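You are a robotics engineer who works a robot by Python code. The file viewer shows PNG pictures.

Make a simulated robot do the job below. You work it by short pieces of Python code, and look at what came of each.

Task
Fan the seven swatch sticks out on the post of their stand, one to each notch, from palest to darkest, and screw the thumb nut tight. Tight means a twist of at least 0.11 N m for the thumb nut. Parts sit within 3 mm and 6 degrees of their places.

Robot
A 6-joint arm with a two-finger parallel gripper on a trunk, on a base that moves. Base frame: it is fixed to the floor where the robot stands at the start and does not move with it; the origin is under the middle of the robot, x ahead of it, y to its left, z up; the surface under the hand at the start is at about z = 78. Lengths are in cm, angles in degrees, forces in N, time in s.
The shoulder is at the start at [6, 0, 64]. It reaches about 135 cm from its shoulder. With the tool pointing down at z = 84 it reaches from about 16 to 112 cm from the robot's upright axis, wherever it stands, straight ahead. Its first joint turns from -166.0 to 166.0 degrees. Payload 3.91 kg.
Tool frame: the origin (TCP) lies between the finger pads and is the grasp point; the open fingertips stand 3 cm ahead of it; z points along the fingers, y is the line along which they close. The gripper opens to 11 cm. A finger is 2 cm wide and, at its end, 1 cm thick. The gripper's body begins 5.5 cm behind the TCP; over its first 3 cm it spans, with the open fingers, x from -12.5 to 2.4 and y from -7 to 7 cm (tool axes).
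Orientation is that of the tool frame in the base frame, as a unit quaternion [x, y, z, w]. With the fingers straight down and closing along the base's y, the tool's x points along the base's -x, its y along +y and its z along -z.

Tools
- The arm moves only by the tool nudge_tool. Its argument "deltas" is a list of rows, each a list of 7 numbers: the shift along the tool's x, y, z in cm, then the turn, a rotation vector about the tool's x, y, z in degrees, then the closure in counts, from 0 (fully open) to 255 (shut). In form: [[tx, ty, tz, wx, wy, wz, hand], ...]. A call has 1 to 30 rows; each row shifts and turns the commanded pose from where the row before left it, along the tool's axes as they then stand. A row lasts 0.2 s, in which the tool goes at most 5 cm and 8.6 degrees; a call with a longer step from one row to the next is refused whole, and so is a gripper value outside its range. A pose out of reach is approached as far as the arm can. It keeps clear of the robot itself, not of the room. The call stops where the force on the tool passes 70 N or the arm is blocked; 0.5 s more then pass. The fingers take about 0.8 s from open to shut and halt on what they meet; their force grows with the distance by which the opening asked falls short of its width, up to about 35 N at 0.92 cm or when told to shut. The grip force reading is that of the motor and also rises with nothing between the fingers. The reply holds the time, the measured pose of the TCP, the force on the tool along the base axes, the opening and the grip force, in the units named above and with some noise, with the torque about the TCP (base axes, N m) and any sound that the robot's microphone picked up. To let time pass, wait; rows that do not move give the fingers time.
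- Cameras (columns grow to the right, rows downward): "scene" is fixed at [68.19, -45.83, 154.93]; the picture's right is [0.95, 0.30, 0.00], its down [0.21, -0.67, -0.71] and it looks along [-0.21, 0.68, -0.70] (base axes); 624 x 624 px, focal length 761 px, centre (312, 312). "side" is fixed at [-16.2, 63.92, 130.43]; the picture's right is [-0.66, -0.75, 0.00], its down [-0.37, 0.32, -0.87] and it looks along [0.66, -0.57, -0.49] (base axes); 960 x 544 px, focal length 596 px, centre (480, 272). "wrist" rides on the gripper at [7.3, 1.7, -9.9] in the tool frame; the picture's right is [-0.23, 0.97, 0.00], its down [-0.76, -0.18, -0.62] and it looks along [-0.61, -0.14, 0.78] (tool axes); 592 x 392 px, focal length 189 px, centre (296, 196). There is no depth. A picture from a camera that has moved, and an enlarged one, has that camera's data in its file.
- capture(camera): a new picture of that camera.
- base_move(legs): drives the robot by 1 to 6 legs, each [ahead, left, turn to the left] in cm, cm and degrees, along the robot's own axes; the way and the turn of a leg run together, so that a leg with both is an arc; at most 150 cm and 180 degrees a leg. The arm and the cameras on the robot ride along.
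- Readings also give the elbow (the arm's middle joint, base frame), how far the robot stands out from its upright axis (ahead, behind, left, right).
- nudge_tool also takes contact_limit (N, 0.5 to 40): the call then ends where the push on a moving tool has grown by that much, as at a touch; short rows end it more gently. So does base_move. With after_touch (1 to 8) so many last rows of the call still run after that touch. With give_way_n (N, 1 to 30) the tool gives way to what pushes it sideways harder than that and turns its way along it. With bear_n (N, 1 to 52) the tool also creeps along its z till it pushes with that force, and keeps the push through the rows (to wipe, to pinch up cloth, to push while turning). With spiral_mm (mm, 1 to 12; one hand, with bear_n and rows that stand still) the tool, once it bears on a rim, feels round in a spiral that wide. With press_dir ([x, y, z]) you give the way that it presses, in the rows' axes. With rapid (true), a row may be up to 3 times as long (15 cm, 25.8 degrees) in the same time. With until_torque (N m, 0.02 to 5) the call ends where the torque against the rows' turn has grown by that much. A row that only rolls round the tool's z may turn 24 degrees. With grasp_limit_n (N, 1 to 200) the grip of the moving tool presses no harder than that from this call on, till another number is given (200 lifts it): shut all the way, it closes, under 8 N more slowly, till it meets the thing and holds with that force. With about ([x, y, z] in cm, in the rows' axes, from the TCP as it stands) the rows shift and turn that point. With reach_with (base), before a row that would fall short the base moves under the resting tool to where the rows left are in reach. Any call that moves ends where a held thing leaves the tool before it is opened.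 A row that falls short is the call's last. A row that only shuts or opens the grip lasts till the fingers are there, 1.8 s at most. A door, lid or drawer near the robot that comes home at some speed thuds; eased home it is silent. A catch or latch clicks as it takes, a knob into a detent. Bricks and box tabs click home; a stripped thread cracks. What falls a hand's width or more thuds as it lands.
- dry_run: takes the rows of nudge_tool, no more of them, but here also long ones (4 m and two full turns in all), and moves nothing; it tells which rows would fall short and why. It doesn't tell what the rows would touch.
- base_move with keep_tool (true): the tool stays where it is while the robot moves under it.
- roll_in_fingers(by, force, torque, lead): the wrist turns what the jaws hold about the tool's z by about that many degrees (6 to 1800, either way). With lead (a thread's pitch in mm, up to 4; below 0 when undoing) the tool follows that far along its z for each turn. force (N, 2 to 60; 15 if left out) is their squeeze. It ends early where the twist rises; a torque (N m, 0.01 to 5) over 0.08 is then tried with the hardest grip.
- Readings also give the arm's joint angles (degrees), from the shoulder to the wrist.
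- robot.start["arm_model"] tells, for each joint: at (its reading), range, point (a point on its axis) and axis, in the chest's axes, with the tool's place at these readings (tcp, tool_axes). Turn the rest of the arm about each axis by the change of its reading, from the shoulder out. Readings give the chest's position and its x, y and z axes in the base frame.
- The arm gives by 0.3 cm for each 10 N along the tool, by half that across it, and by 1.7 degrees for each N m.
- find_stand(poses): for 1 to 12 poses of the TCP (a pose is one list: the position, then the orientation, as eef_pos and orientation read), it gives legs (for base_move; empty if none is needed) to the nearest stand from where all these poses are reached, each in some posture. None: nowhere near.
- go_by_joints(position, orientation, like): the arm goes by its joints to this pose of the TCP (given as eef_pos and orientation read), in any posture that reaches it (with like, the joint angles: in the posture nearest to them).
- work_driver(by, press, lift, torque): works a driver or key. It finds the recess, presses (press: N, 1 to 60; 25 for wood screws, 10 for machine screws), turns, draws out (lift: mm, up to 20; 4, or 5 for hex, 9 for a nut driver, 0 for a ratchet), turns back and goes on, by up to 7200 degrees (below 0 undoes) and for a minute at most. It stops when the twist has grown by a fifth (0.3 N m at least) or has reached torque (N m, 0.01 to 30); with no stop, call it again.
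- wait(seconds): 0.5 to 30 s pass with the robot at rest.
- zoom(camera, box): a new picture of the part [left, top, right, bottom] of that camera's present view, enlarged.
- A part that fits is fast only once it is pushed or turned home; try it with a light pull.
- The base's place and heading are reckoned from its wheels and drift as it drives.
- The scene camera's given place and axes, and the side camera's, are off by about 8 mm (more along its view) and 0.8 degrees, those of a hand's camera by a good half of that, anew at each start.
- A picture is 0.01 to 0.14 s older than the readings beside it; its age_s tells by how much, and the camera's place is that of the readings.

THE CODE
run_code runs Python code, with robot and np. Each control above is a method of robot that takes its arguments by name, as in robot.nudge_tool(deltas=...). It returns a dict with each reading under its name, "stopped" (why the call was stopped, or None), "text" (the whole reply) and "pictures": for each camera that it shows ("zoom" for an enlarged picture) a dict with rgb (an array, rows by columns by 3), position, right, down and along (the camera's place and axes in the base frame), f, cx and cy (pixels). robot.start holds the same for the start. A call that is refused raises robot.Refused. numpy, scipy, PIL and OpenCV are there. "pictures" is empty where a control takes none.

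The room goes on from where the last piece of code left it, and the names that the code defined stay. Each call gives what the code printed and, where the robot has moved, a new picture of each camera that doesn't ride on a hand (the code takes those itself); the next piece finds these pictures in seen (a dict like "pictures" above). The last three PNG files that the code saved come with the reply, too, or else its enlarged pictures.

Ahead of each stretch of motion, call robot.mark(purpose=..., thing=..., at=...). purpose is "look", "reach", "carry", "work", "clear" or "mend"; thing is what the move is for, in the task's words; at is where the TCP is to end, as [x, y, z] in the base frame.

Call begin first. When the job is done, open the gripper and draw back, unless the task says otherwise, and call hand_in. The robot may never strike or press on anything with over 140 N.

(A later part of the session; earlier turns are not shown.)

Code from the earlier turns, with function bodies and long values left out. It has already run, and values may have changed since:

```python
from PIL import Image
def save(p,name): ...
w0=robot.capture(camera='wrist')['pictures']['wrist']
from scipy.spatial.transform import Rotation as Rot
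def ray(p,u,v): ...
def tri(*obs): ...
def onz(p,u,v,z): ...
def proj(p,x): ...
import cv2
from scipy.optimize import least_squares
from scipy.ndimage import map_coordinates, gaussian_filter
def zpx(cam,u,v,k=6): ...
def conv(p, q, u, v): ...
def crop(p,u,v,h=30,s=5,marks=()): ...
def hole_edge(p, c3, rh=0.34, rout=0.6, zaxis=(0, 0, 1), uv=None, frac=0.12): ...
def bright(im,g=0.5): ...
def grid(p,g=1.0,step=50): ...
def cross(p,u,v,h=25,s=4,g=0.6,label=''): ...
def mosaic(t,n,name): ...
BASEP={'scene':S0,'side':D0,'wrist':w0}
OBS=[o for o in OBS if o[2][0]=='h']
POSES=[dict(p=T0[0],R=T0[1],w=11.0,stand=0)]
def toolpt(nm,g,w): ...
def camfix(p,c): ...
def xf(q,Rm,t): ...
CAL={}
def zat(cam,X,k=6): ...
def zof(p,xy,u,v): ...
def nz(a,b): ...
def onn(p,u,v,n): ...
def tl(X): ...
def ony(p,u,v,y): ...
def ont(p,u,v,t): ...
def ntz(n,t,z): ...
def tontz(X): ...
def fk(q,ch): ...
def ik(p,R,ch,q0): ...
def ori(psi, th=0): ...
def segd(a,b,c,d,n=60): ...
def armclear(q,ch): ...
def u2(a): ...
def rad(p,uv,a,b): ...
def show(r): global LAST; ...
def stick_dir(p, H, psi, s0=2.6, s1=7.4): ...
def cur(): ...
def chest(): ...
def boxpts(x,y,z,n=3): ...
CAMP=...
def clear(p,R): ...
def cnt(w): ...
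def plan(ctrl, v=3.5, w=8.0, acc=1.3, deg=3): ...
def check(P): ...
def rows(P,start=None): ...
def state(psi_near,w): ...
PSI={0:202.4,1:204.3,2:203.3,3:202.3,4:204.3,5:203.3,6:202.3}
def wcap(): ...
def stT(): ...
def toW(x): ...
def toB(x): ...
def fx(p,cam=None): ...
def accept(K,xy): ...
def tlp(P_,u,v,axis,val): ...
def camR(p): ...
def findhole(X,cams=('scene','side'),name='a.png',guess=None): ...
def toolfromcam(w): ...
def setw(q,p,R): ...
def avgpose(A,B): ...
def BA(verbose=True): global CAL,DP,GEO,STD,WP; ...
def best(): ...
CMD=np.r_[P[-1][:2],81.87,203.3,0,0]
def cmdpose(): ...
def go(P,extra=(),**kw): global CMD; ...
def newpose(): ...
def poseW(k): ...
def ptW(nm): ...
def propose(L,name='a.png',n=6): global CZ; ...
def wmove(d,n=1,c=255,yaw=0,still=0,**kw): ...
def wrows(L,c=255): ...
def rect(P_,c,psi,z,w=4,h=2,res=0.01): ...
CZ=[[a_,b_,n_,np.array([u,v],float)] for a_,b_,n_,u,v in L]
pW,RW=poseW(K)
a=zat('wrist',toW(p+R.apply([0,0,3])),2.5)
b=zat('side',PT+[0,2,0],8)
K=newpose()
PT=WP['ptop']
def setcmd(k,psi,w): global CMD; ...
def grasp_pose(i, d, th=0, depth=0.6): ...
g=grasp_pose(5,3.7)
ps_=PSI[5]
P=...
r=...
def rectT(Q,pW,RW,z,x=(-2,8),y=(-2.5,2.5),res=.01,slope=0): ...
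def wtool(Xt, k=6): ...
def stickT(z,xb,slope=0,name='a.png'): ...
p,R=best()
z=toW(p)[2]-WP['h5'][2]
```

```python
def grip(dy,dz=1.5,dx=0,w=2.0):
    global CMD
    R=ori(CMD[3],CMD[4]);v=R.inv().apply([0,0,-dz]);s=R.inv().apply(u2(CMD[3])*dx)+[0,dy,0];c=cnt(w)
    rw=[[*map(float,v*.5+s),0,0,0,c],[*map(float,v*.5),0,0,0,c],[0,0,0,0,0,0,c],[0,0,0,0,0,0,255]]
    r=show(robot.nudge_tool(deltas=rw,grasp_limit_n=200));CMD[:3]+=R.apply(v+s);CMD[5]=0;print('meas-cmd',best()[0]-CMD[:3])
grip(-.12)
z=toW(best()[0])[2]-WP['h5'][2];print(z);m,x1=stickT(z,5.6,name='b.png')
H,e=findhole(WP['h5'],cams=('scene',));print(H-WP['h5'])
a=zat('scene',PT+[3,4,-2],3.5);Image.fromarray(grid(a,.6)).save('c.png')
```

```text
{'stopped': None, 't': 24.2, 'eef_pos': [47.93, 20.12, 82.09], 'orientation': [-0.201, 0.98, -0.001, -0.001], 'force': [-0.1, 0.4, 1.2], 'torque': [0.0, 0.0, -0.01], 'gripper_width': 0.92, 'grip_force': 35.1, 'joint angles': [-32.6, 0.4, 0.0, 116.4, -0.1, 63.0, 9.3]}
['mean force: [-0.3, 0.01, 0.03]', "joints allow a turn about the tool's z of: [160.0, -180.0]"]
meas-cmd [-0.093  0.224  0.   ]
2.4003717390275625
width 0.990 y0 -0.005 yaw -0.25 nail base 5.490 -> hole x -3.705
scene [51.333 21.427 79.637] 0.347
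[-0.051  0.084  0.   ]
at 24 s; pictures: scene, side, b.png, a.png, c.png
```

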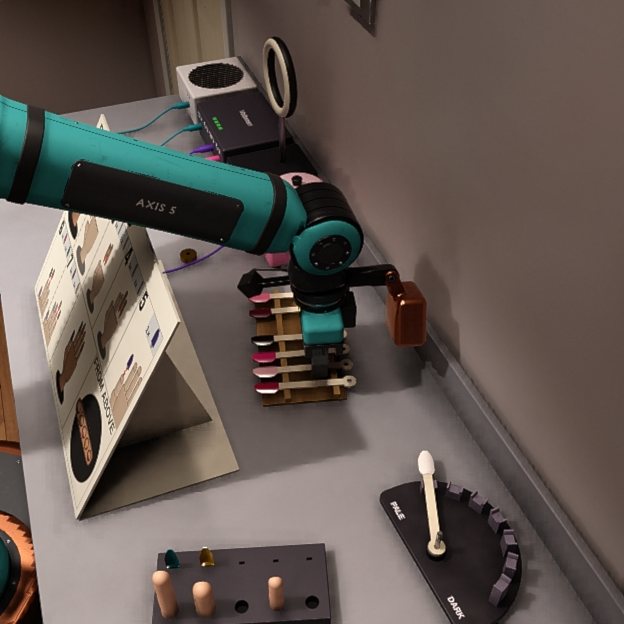

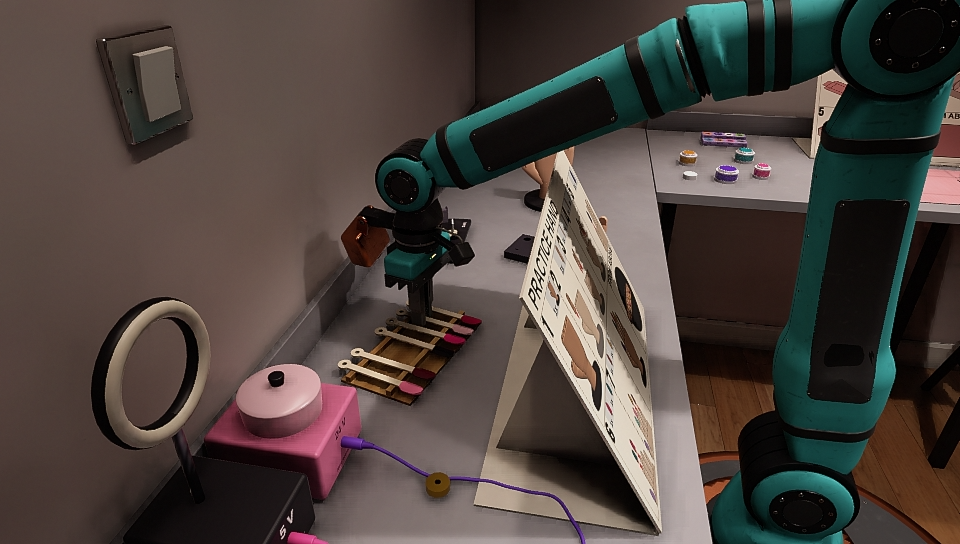

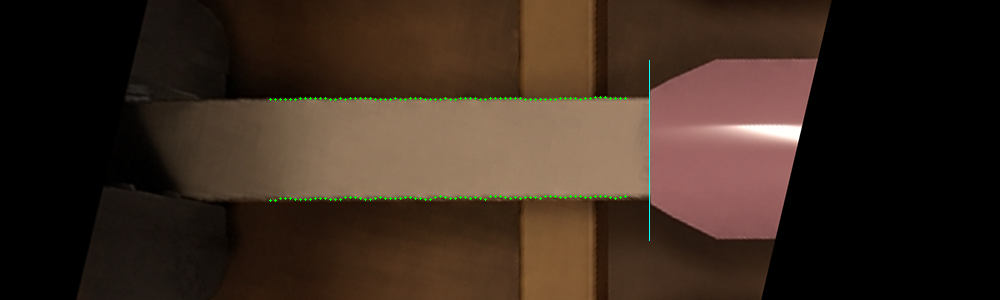

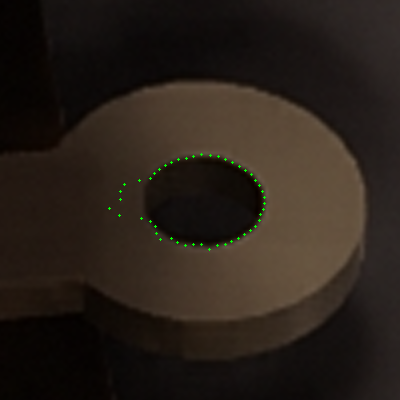

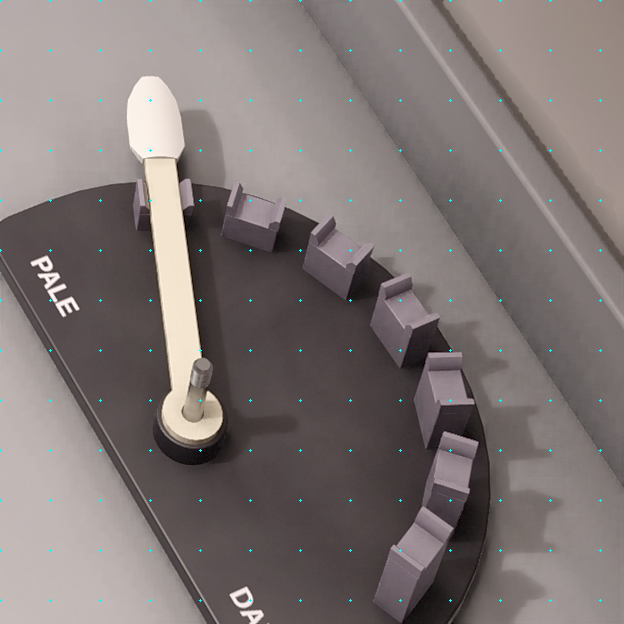

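```python
NOTCH=[107.1-22*k for k in range(7)]
HT=np.array([-3.705,0.01,2.40]);a_=NOTCH[1]
tg=toB(PT+[0,0,0.65])-ori(a_).apply(HT)
P=plan([CMD,CMD+[0,0,3.5,0,0,0],np.r_[CMD[:2]+[3,-4],88,190,0,0],np.r_[tg[:2],88,a_+3,0,0],np.r_[tg,a_,0,0]])
def propose_auto(extra=(),name='a.png'):
    pW,RW=poseW(len(POSES)-1);L=[]
    for cam in('side','scene'):
        v=RW.inv().apply(np.array(BASEP[cam]['position'])-pW);s='P' if v[0]>0 else 'M'
        L+=[(cam,'s'+s+n) for n in('Pa','Pb','Mb','Ma')]+[(cam,'f'+n+('P' if v[1]>0 else 'M')) for n in'PM']
    propose(L+list(extra),n=6,name=name)
if check(P)>1:
    robot.mark(purpose='carry',thing='second (light pink) swatch stick',at=[tg[0],tg[1],83.3])
    r=go(P,extra=[[0,0,0,0,0,0,255]])
    K=newpose();propose_auto();m,x1=stickT(2.4,5.5,name='b.png');b=zat('side',PT+[0,2,0],8);Image.fromarray(grid(b,.6)).save('c.png')
```

```text
18 rows; clear {'wall': 2.0, 'skirt': 4.8, 'forearm': 3.2} J [-32.  -0.  99.  -0.  64.   9.] [-10.  11. 116.   0.  70. 105.]
{'stopped': None, 't': 28.6, 'eef_pos': [67.89, 2.31, 86.0], 'orientation': [0.735, 0.678, 0.0, -0.001], 'force': [0.6, -0.1, 0.1], 'torque': [-0.01, 0.03, -0.01], 'gripper_width': 0.92, 'grip_force': 35.3, 'joint angles': [-10.3, 10.3, 0.0, 100.0, 0.1, 69.4, 105.0]}
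["joints allow a turn about the tool's z of: [60.0, -270.0]"]
cmd [68.042  2.066 86.008 85.1    0.     0.   ] meas-cmd [-0.152  0.244 -0.008]
width 0.980 y0 -0.015 yaw -0.19 nail base 5.490 -> hole x -3.705
at 29 s; pictures: scene, side, a.png, b.png, c.png
```

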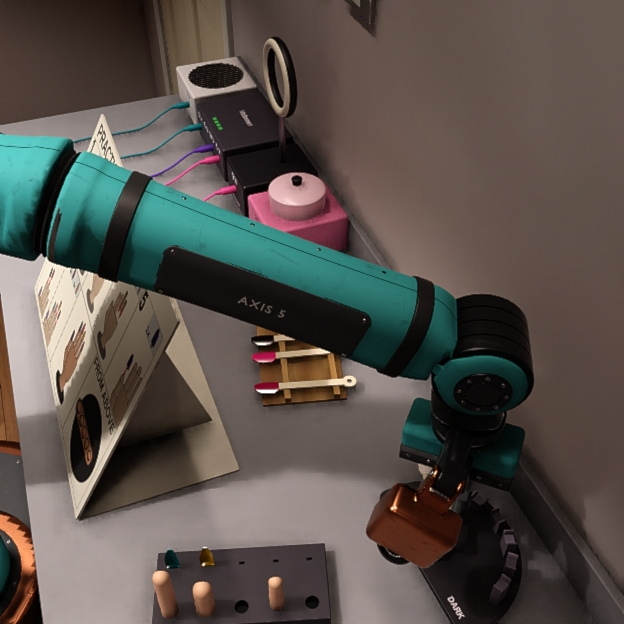

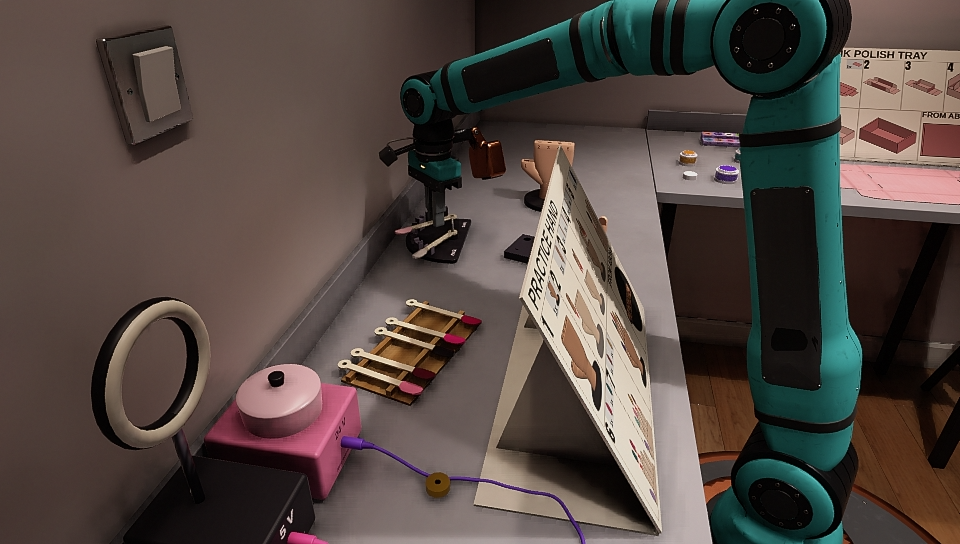

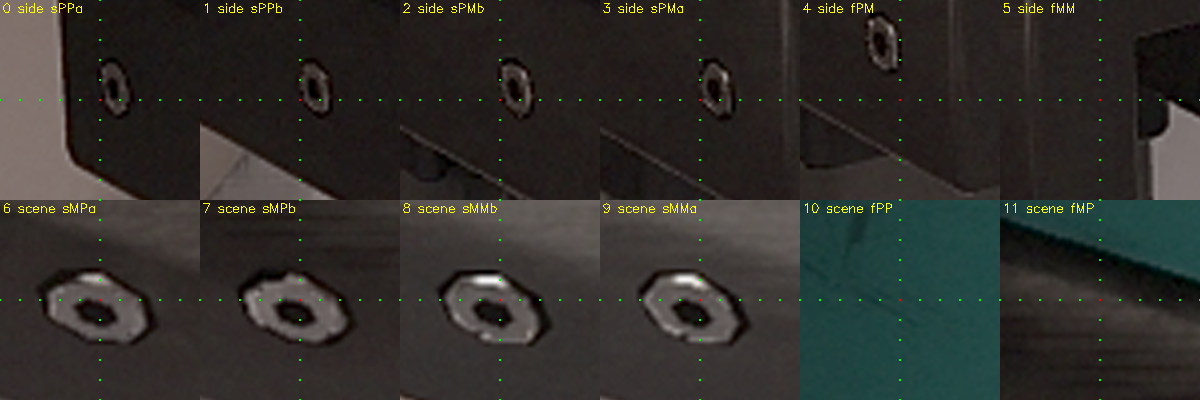

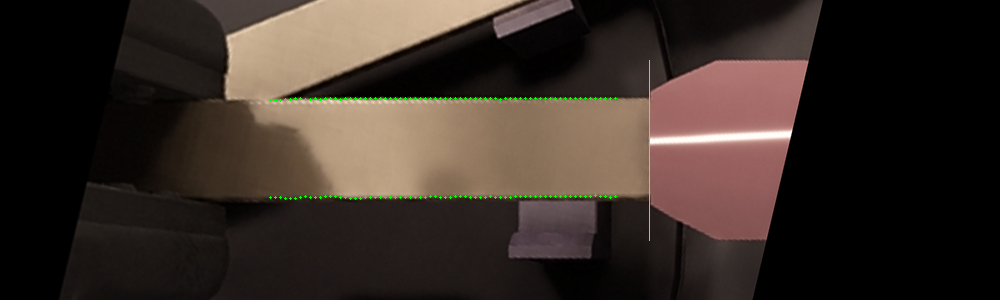

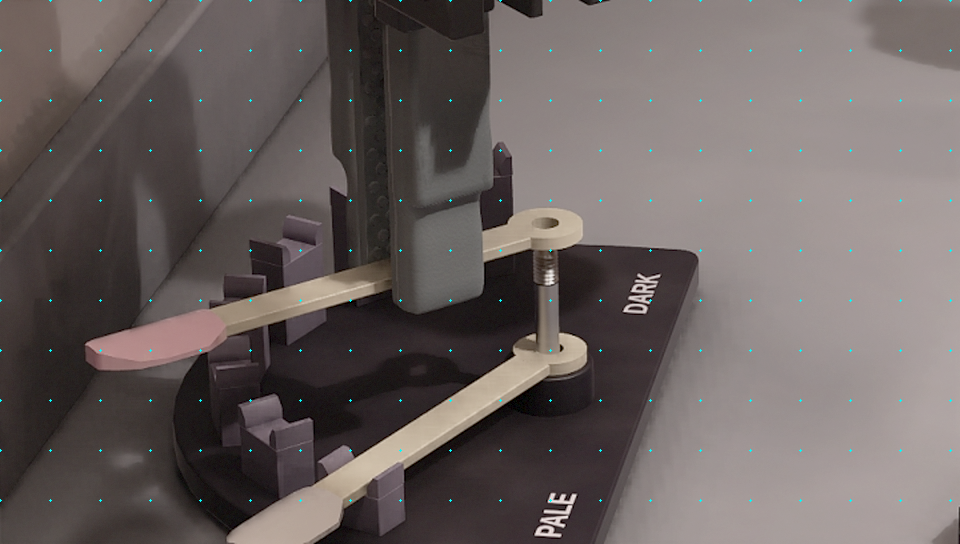

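```python
accept(K,{0:(114,89),1:(314,89),2:(514,89),3:(715,89),6:(95,313),7:(295,313),8:(493,314),9:(692,314)})
def report():
    global PT,pW,RW
    BA(False);PT=WP['ptop'];pW,RW=poseW(K);print('DP',DP[K],'true-cmd',toB(pW)-CMD[:3],RW.as_euler('ZYX',degrees=True))
    Hp=pW+RW.apply(HT);print('pred hole-post',Hp-PT,'post in tool',RW.inv().apply(PT-pW))
    Hs,_=findhole(Hp,cams=('side',));q=fx(zat('side',Hs));uv=proj(q,Hs)
    for dz in(-.05,0,.05): x=tlp(q,*uv,2,HT[2]+dz);print('side ray',x,'off',pW+RW.apply(x)-PT)
report()
```

```text
DP [-0.013 -0.094  0.051  0.015 -0.014  0.014] true-cmd [-0.121  0.066  0.004] [  85.262   -0.124 -179.973]
pred hole-post [-0.108  0.048  0.655] post in tool [-3.745  0.122  3.055]
side [67.73  -1.801 83.604] 0.336
side ray [-3.692  0.015  2.35 ] off [-0.102  0.061  0.705]
side ray [-3.754  0.11   2.4  ] off [-0.013 -0.009  0.655]
side ray [-3.815  0.204  2.45 ] off [ 0.076 -0.078  0.605]
at 29 s; pictures: a.png
```

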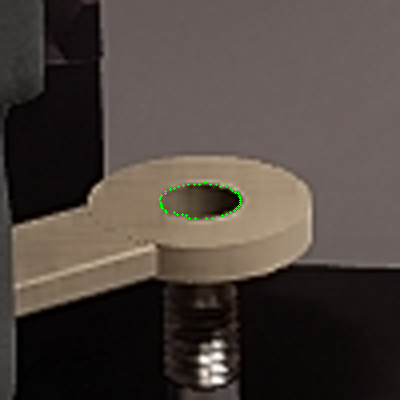

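```python
def down(L,lim=3.5,still=0):
    R=ori(CMD[3],CMD[4]);rw=[[*map(float,R.inv().apply(np.array(d,float))),0,0,0,255] for d in L]+[[0,0,0,0,0,0,255]]*still
    r=show(robot.nudge_tool(deltas=rw,contact_limit=lim));CMD[:3]+=np.sum(L,0)
    b=zat('side',PT+[0,2,0],8);Image.fromarray(grid(b,.6)).save('a.png');return r
r=down([[.10,-.055,-.15],[0,0,-.2],[0,0,-.2],[0,0,-.3],[0,0,-.35]])
```

```text
{'stopped': None, 't': 30.0, 'eef_pos': [68.09, 2.13, 84.85], 'orientation': [0.736, 0.677, 0.0, -0.001], 'force': [-1.6, 0.6, 0.2], 'torque': [-0.04, 0.04, -0.07], 'gripper_width': 0.92, 'grip_force': 35.2, 'joint angles': [-10.2, 10.8, 0.0, 100.5, 0.1, 68.4, 104.9]}
["joints allow a turn about the tool's z of: [60.0, -270.0]"]
at 30 s; pictures: scene, side, a.png
```

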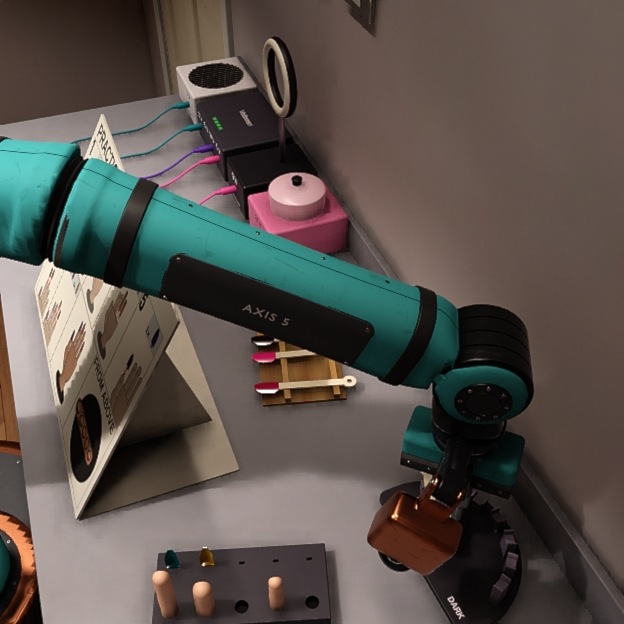

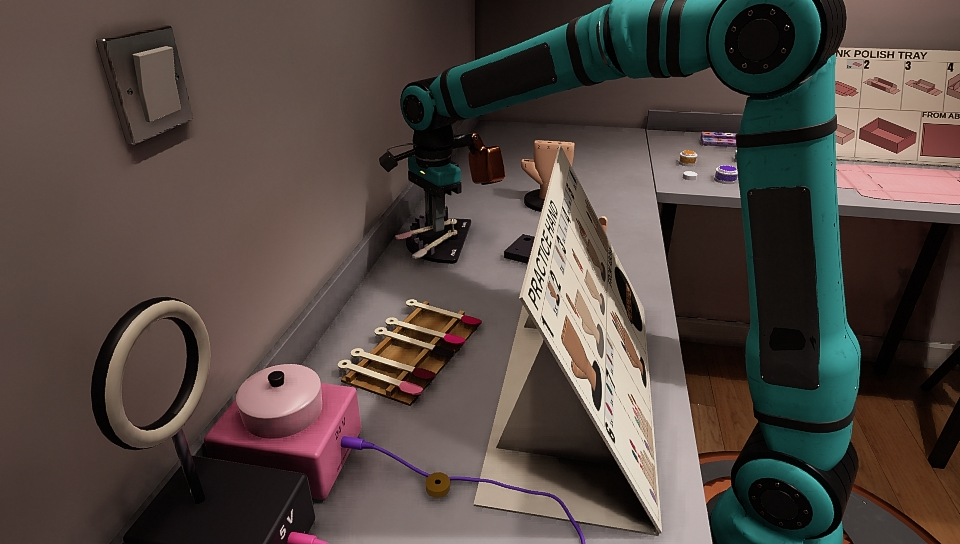

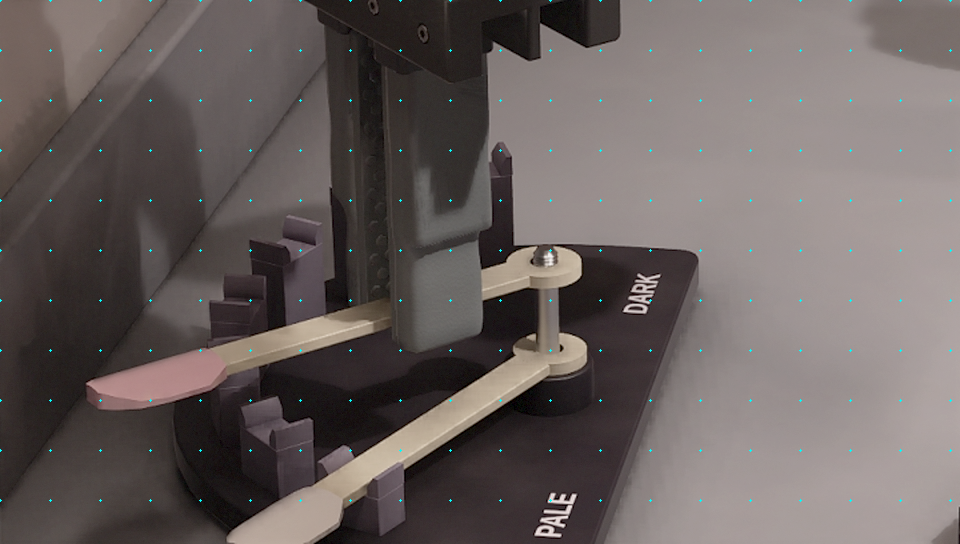

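```python
r=down([[-.06,.02,-.25],[0,0,-.45],[0,0,-.45],[0,0,-.3]],lim=4)
def release(nm):
    robot.mark(purpose='clear',thing=nm,at=list(map(float,cur()[0])))
    r=show(robot.nudge_tool(deltas=[[0,0,0,0,0,0,cnt(2.0)]]));CMD[5]=2.0
    b=zat('side',PT+[2,0,-1],7);Image.fromarray(grid(b,.6)).save('b.png')
if not r['stopped']: release('second (light pink) swatch stick')
wcap();a=zpx('wrist',300,130,1.6);Image.fromarray(grid(a,.6)).save('c.png')
```

```text
{'stopped': "stopped in row 3: the force on the tool changed by as much as was asked; the commanded pose now lies on the row's line, as far along as the tool got", 't': 31.1, 'eef_pos': [68.06, 2.08, 84.76], 'orientation': [0.735, 0.678, 0.001, -0.001], 'force': [0.2, 0.0, -0.2], 'torque': [-0.01, 0.02, -0.02], 'gripper_width': 0.92, 'grip_force': 34.9, 'joint angles': [-10.2, 10.8, 0.0, 100.8, 0.2, 68.1, 104.8]}
["joints allow a turn about the tool's z of: [60.0, -270.0]", "stopped in row 3: the force on the tool changed by as much as was asked; the commanded pose now lies on the row's line, as far along as the tool got"]
at 31 s; pictures: scene, side, a.png, c.png
```

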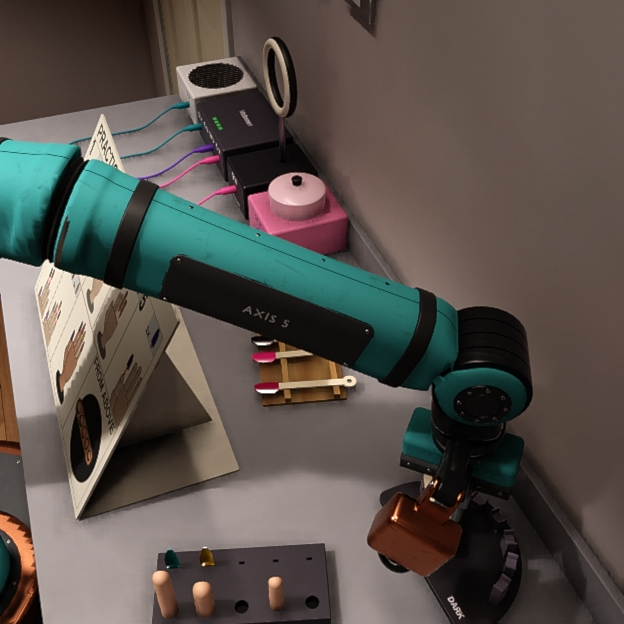

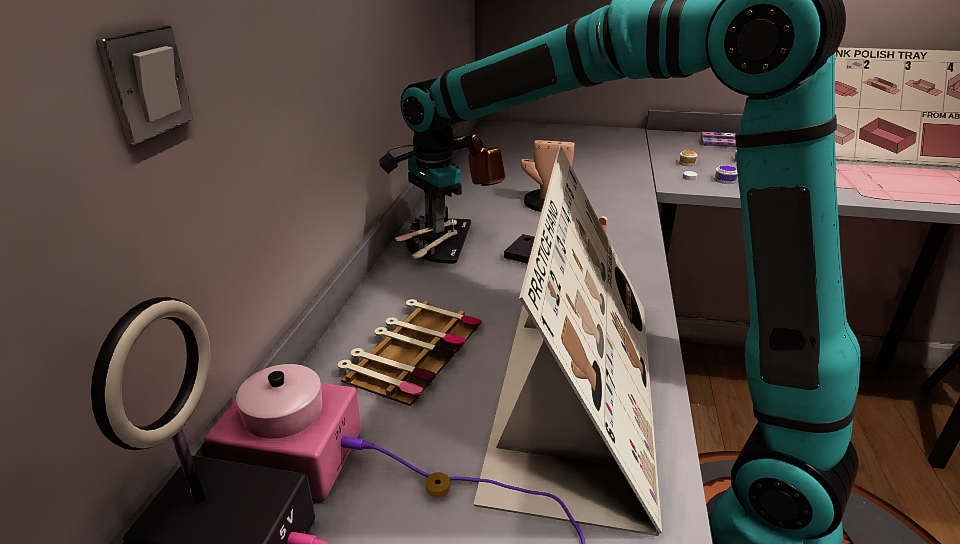

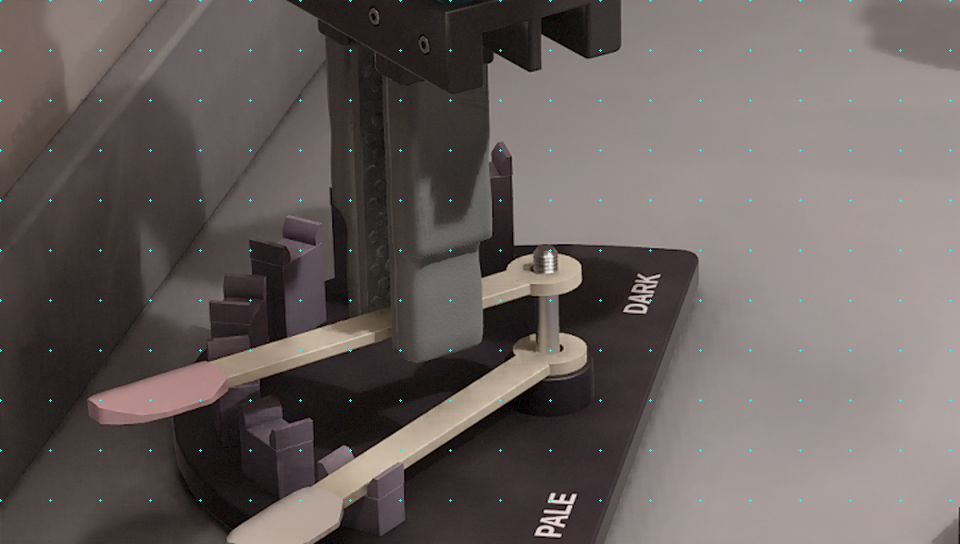

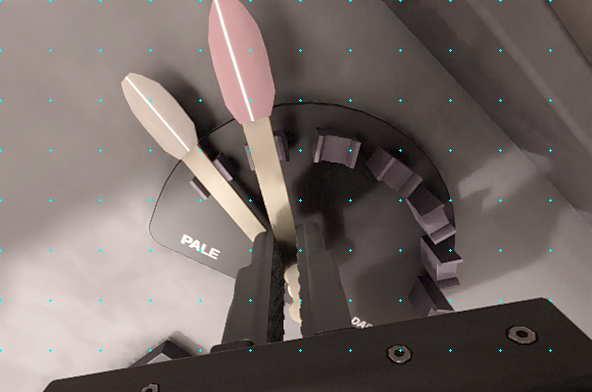

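```python
def propose_auto(extra=(),name='a.png'):
    pW,RW=poseW(len(POSES)-1);L=[]
    for cam in('side','scene'):
        v=RW.inv().apply(np.array(BASEP[cam]['position'])-pW);s='P' if v[0]>0 else 'M'
        L+=[(cam,'s'+s+n) for n in('Pa','Pb','Mb','Ma')]
    propose(L+list(extra),n=4,name=name)
K=newpose();propose_auto()
q=zat('side',PT);Image.fromarray(cross(q,*proj(fx(q),PT-[0,0,.7]),h=50,s=8)).save('b.png')
m,x1=stickT(2.43,5.5,slope=.025,name='c.png')
```

```text
width 0.990 y0 -0.024 yaw -0.12 nail base 5.480 -> hole x -3.712
at 31 s; pictures: a.png, b.png, c.png
```

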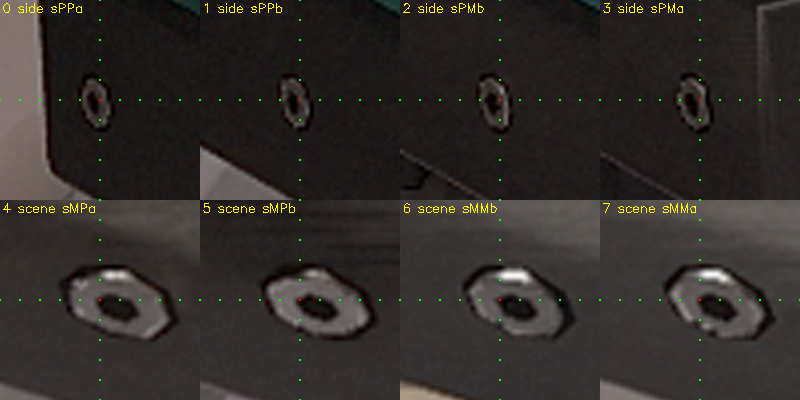

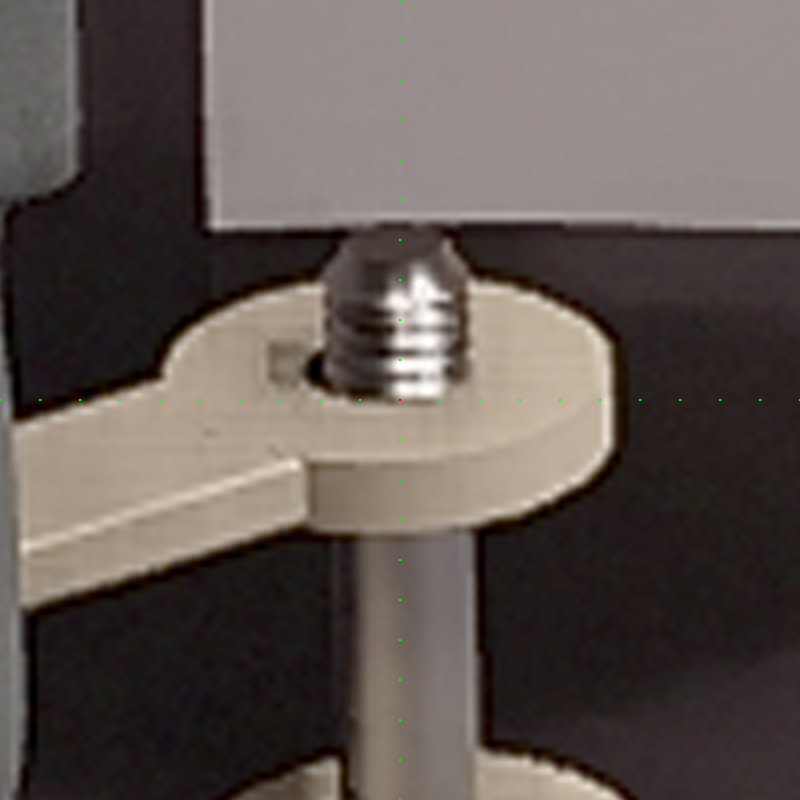

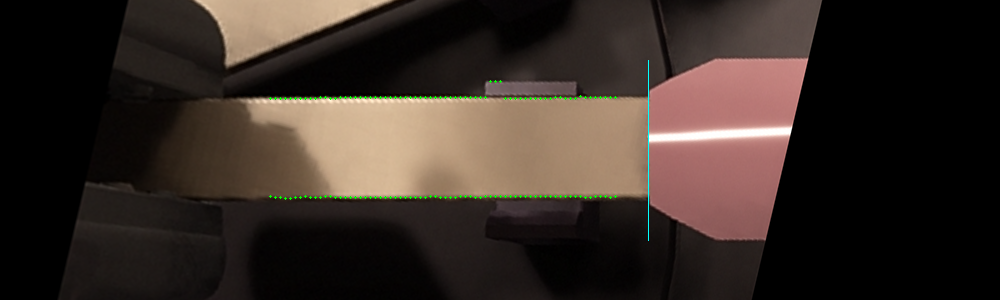

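```python
accept(K,{0:(95,103),1:(294,103),2:(493,103),3:(693,103),4:(118,308),5:(318,308),6:(517,308),7:(716,308)})
BA(False);PT=WP['ptop'];pW,RW=poseW(K);HT=np.array([-3.71,-.01,2.33]);print(DP[K],toB(pW)-CMD[:3],pW+RW.apply(HT)-PT,RW.as_euler('ZYX',degrees=True))
Q=fx(q);uv=proj(Q,PT-[0,0,.7])+(np.array([387.5,371])-400)/8
for z in(2.25,2.3,2.35): x=tlp(Q,*uv,2,z);print(x,pW+RW.apply(x)-PT)
```

```text
[ 0.059  0.008 -0.033 -0.007  0.007 -0.002] [0.001 0.036 1.316] [ 0.049 -0.019 -0.624] [  85.318   -0.176 -179.969]
[-3.625 -0.077  2.25 ] [-0.01   0.071 -0.543]
[-3.686  0.015  2.3  ] [ 0.077  0.003 -0.594]
[-3.746  0.108  2.35 ] [ 0.164 -0.065 -0.644]
at 31 s; pictures: none, as the robot has not moved
```

```python
CMD[:3]=toB(pW)
r=down([[-.065,-.01,0],[0,0,-.25],[0,0,-.35],[0,0,-.35],[0,0,-.3]],lim=5)
if not r['stopped']: release('second (light pink) swatch stick')
wcap();a=zpx('wrist',300,130,1.6);Image.fromarray(grid(a,.6)).save('c.png')
```

```text
{'stopped': "stopped in row 3: the force on the tool changed by as much as was asked; the commanded pose now lies on the row's line, as far along as the tool got", 't': 32.3, 'eef_pos': [68.09, 2.09, 84.71], 'orientation': [0.735, 0.678, 0.001, 0.001], 'force': [0.7, 1.1, 1.1], 'torque': [-0.03, -0.03, 0.0], 'gripper_width': 0.92, 'grip_force': 34.8, 'joint angles': [-10.2, 10.7, 0.0, 100.9, 0.1, 68.1, 104.8]}
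["joints allow a turn about the tool's z of: [60.0, -270.0]", "stopped in row 3: the force on the tool changed by as much as was asked; the commanded pose now lies on the row's line, as far along as the tool got"]
at 32 s; pictures: scene, side, a.png, c.png
```

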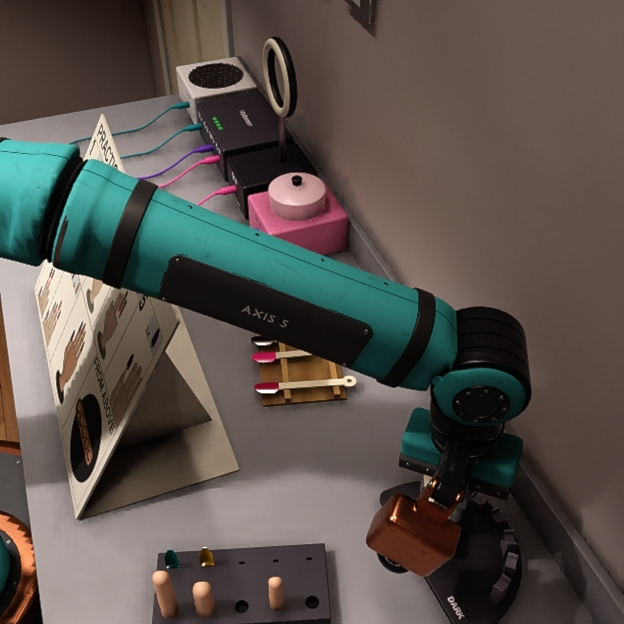

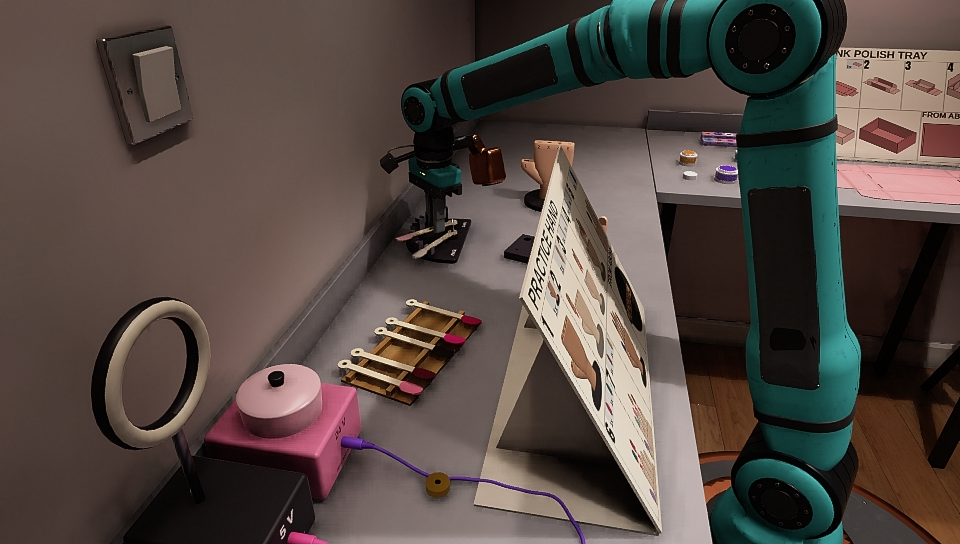

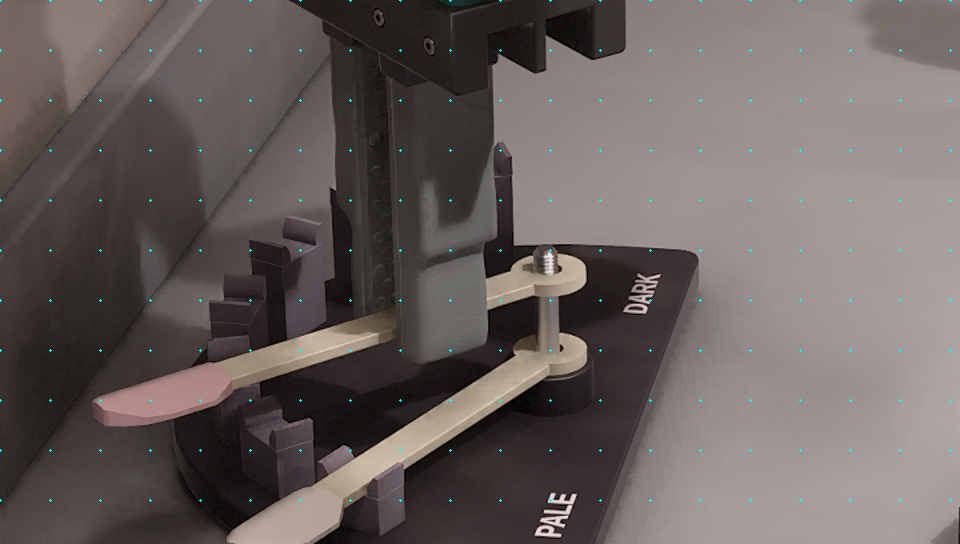

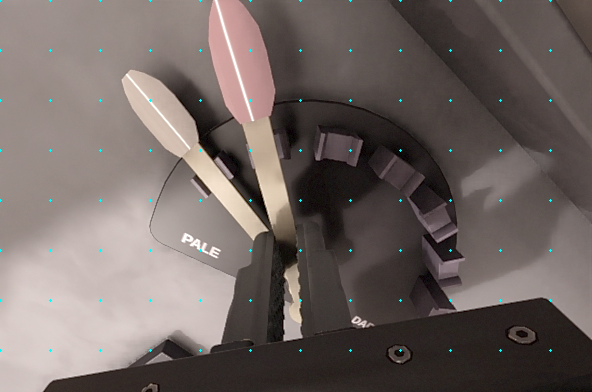

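```python
def autoscrews():
    # centre of each screw's dark recess, by template from the previous accepted picks
    out={}
    for i,(cam,p,nm,c) in enumerate(CZ):
        prev=[o for o in OBS if o[0]==cam and o[2]==nm]
        if not prev: continue
        o=prev[-1];T=cross_raw(o[1],*o[3],12);I=cross_raw(p,*c,28);m=cv2.matchTemplate(I,T,cv2.TM_CCOEFF_NORMED);_,v,_,l=cv2.minMaxLoc(m)
        if v>.85: out[i]=tuple(np.array(l)+48-112+100)
    print(out);return out
def cross_raw(p,u,v,h,s=4):
    M=np.array([[s,0,(-(u-h)+.5)*s-.5],[0,s,(-(v-h)+.5)*s-.5]],float)
    return cv2.warpAffine(np.asarray(p['rgb']).astype(np.float32).mean(2),M,(2*h*s,2*h*s),flags=cv2.INTER_CUBIC)
K=newpose();propose_auto();accept(K,autoscrews())
BA(False);PT=WP['ptop'];pW,RW=poseW(K);print(DP[K],toB(pW)-CMD[:3],pW+RW.apply(HT)-PT,RW.as_euler('ZYX',degrees=True))
q=zat('side',PT);Image.fromarray(cross(q,*proj(fx(q),PT-[0,0,.7]),h=50,s=8)).save('b.png')
```

```text
{0: (np.int64(104), np.int64(100)), 4: (np.int64(95), np.int64(100)), 5: (np.int64(97), np.int64(101)), 6: (np.int64(95), np.int64(100)), 7: (np.int64(94), np.int64(100))}
[-0.017 -0.011  0.005 -0.002  0.001 -0.001] [-0.009 -0.055  1.228] [-0.021 -0.092 -0.637] [ 85.336  -0.052 179.887]
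at 32 s; pictures: a.png, b.png
```

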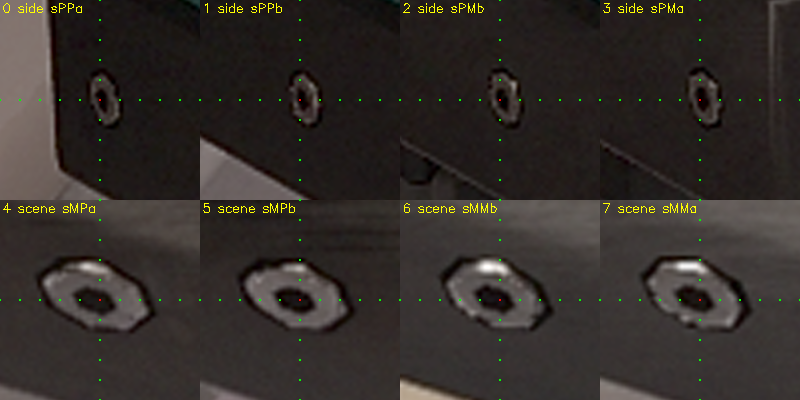

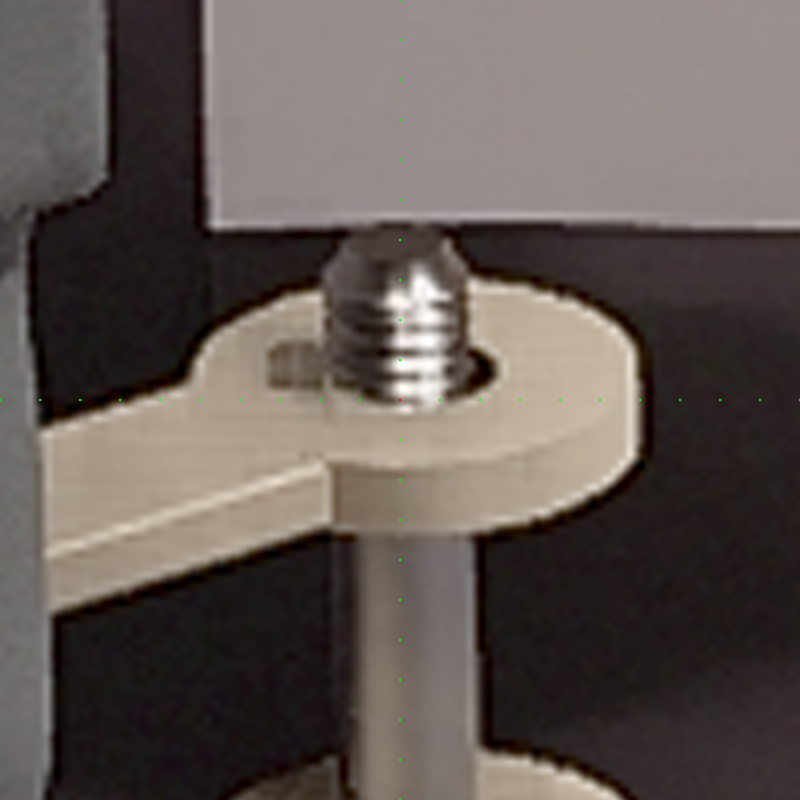

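```python
CMD[:3]=toB(pW)
r=down([[-.01,.05,0],[-.005,.025,-.08],[0,.0,-.15],[0,0,-.3],[0,0,-.35],[0,0,-.33]],lim=7)
if not r['stopped']:
    K=newpose();propose_auto(name='d.png');accept(K,autoscrews());BA(False);PT=WP['ptop'];pW,RW=poseW(K);print(DP[K],toB(pW)-CMD[:3],pW+RW.apply(HT)-PT,RW.as_euler('ZYX',degrees=True))
    q=zat('side',PT);Image.fromarray(cross(q,*proj(fx(q),PT-[0,0,1.5]),h=60,s=6)).save('b.png')
```

```text
{'stopped': None, 't': 33.9, 'eef_pos': [68.06, 2.04, 83.54], 'orientation': [0.736, 0.677, 0.001, -0.001], 'force': [0.7, -0.2, -0.2], 'torque': [0.01, -0.06, 0.02], 'gripper_width': 0.92, 'grip_force': 35.5, 'joint angles': [-10.2, 11.0, 0.0, 101.7, 0.1, 66.9, 104.8]}
["joints allow a turn about the tool's z of: [60.0, -270.0]"]
{2: (np.int64(98), np.int64(97)), 3: (np.int64(99), np.int64(96)), 4: (np.int64(116), np.int64(94)), 5: (np.int64(116), np.int64(94)), 6: (np.int64(113), np.int64(95)), 7: (np.int64(112), np.int64(95))}
[ 0.035  0.008  0.025 -0.023 -0.003  0.055] [-0.01  -0.004  0.11 ] [-0.044 -0.014 -1.74 ] [ 85.319  -0.148 179.981]
at 34 s; pictures: scene, side, a.png, d.png, b.png
```

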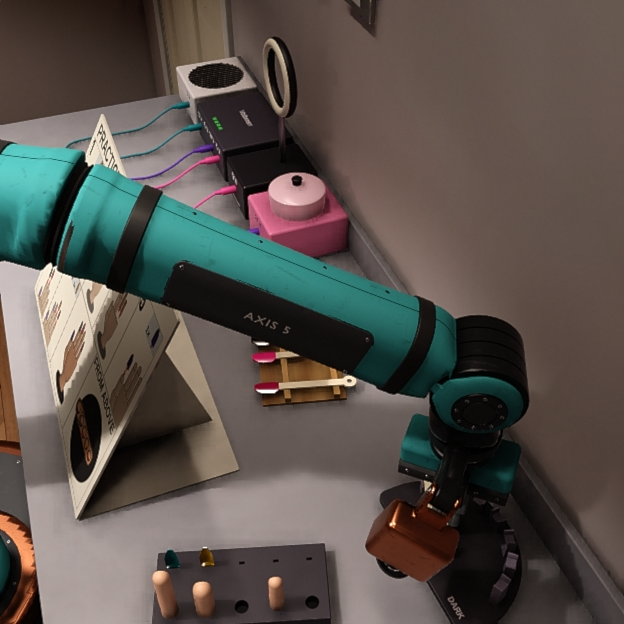

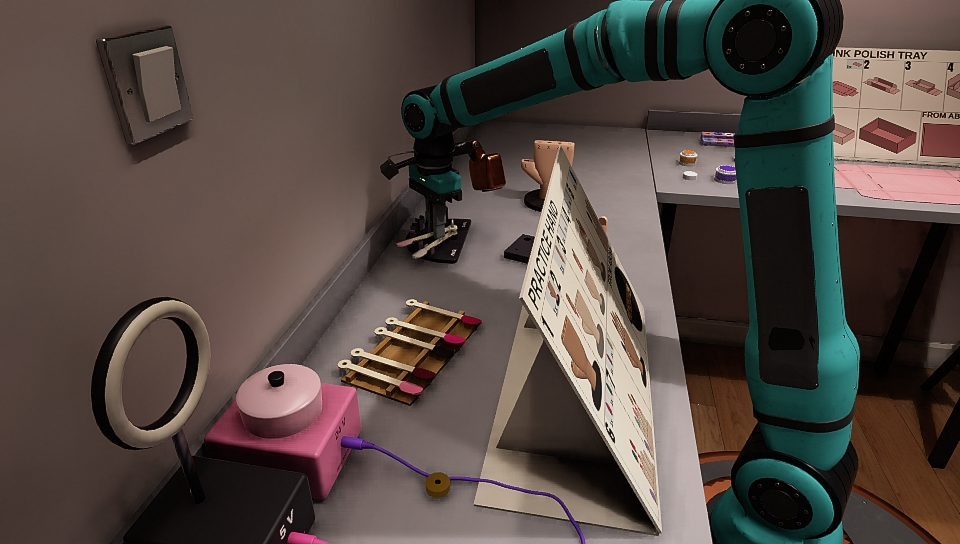

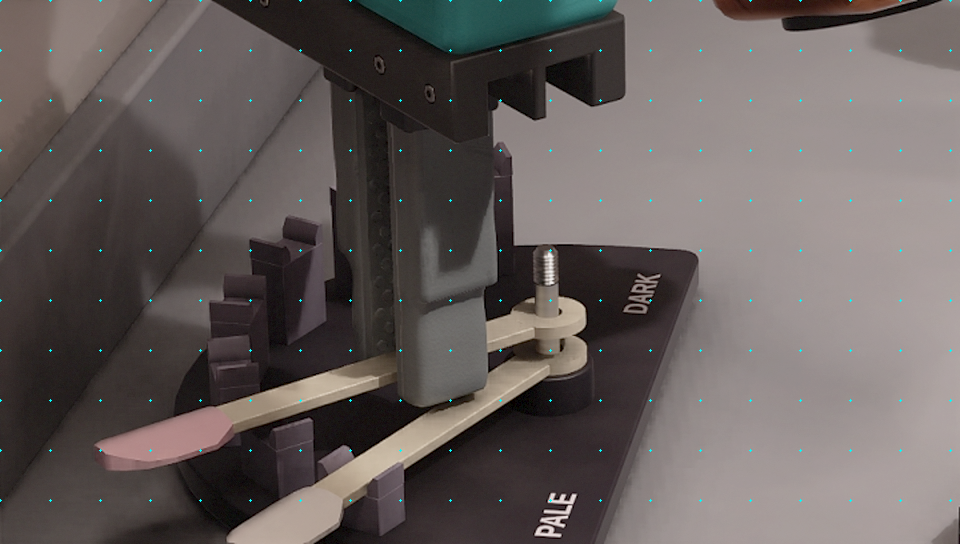

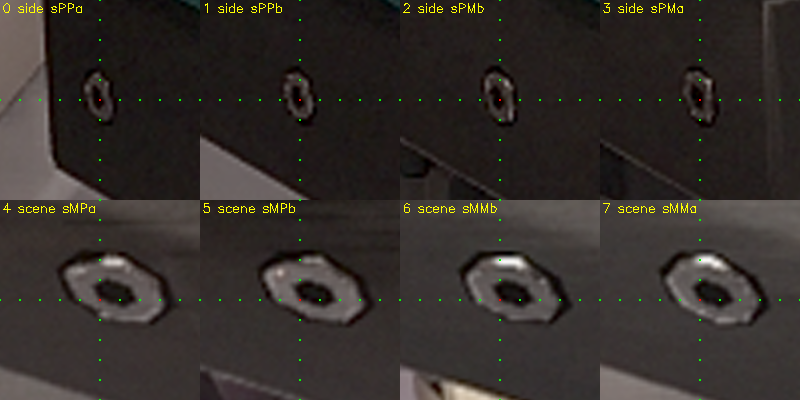

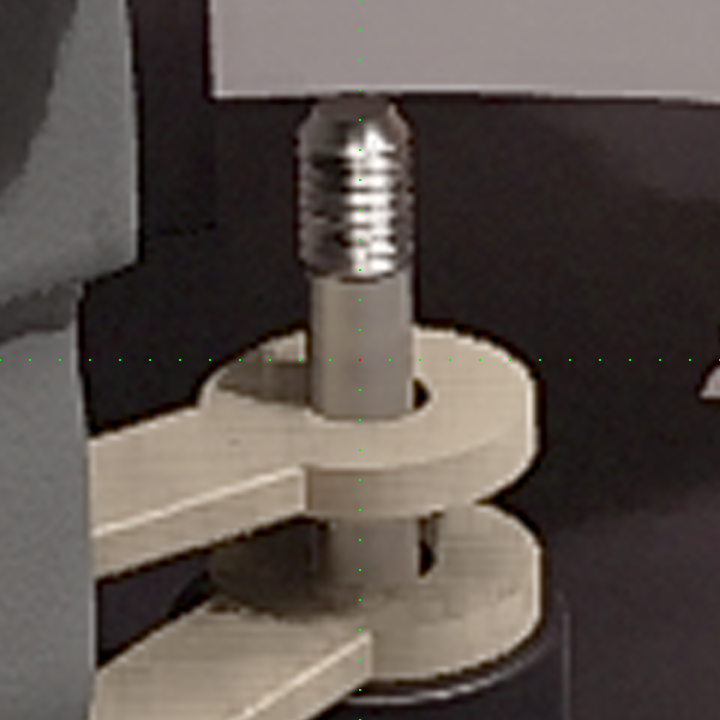

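```python
release('second (light pink) swatch stick')
ORG=np.array([[x,y,z] for x,z in[(-12.95,-9.9),(-12.6,-6.3),(-9.3,-5.5),(-8.2,-8),(-10.8,-12.3),(-9,-14.5)] for y in(-2.6,0,2.6)])
HAND=np.vstack([ORG,CAMP,boxpts((-2.4,2.4),(-6,6),(-10.5,-5.5)),boxpts((-3,3),(-3,3),(-20,-11))])
o1=zat('scene',pW+RW.apply([-10,0,-9]),5);o2=zat('side',pW+RW.apply([-1,0,-10]),6)
for o,n in((o1,'a.png'),(o2,'c.png')):
    im=grid(o,.6)
    for q in proj(fx(o),pW+RW.apply(np.vstack([ORG,CAMP]))): cv2.circle(im,(int(q[0]),int(q[1])),2,(0,255,0),-1)
    Image.fromarray(im).save(n)
```

```text
{'stopped': None, 't': 34.5, 'eef_pos': [68.04, 2.05, 83.49], 'orientation': [0.738, 0.675, 0.001, 0.0], 'force': [-0.7, 0.2, 0.1], 'torque': [-0.01, -0.03, 0.0], 'gripper_width': 1.97, 'grip_force': 0.0, 'joint angles': [-10.2, 11.1, 0.0, 101.8, 0.1, 66.9, 105.3]}
['mean force: [-0.25, -0.03, 0.05]', "joints allow a turn about the tool's z of: [60.0, -270.0]"]
at 35 s; pictures: scene, side, b.png, a.png, c.png
```

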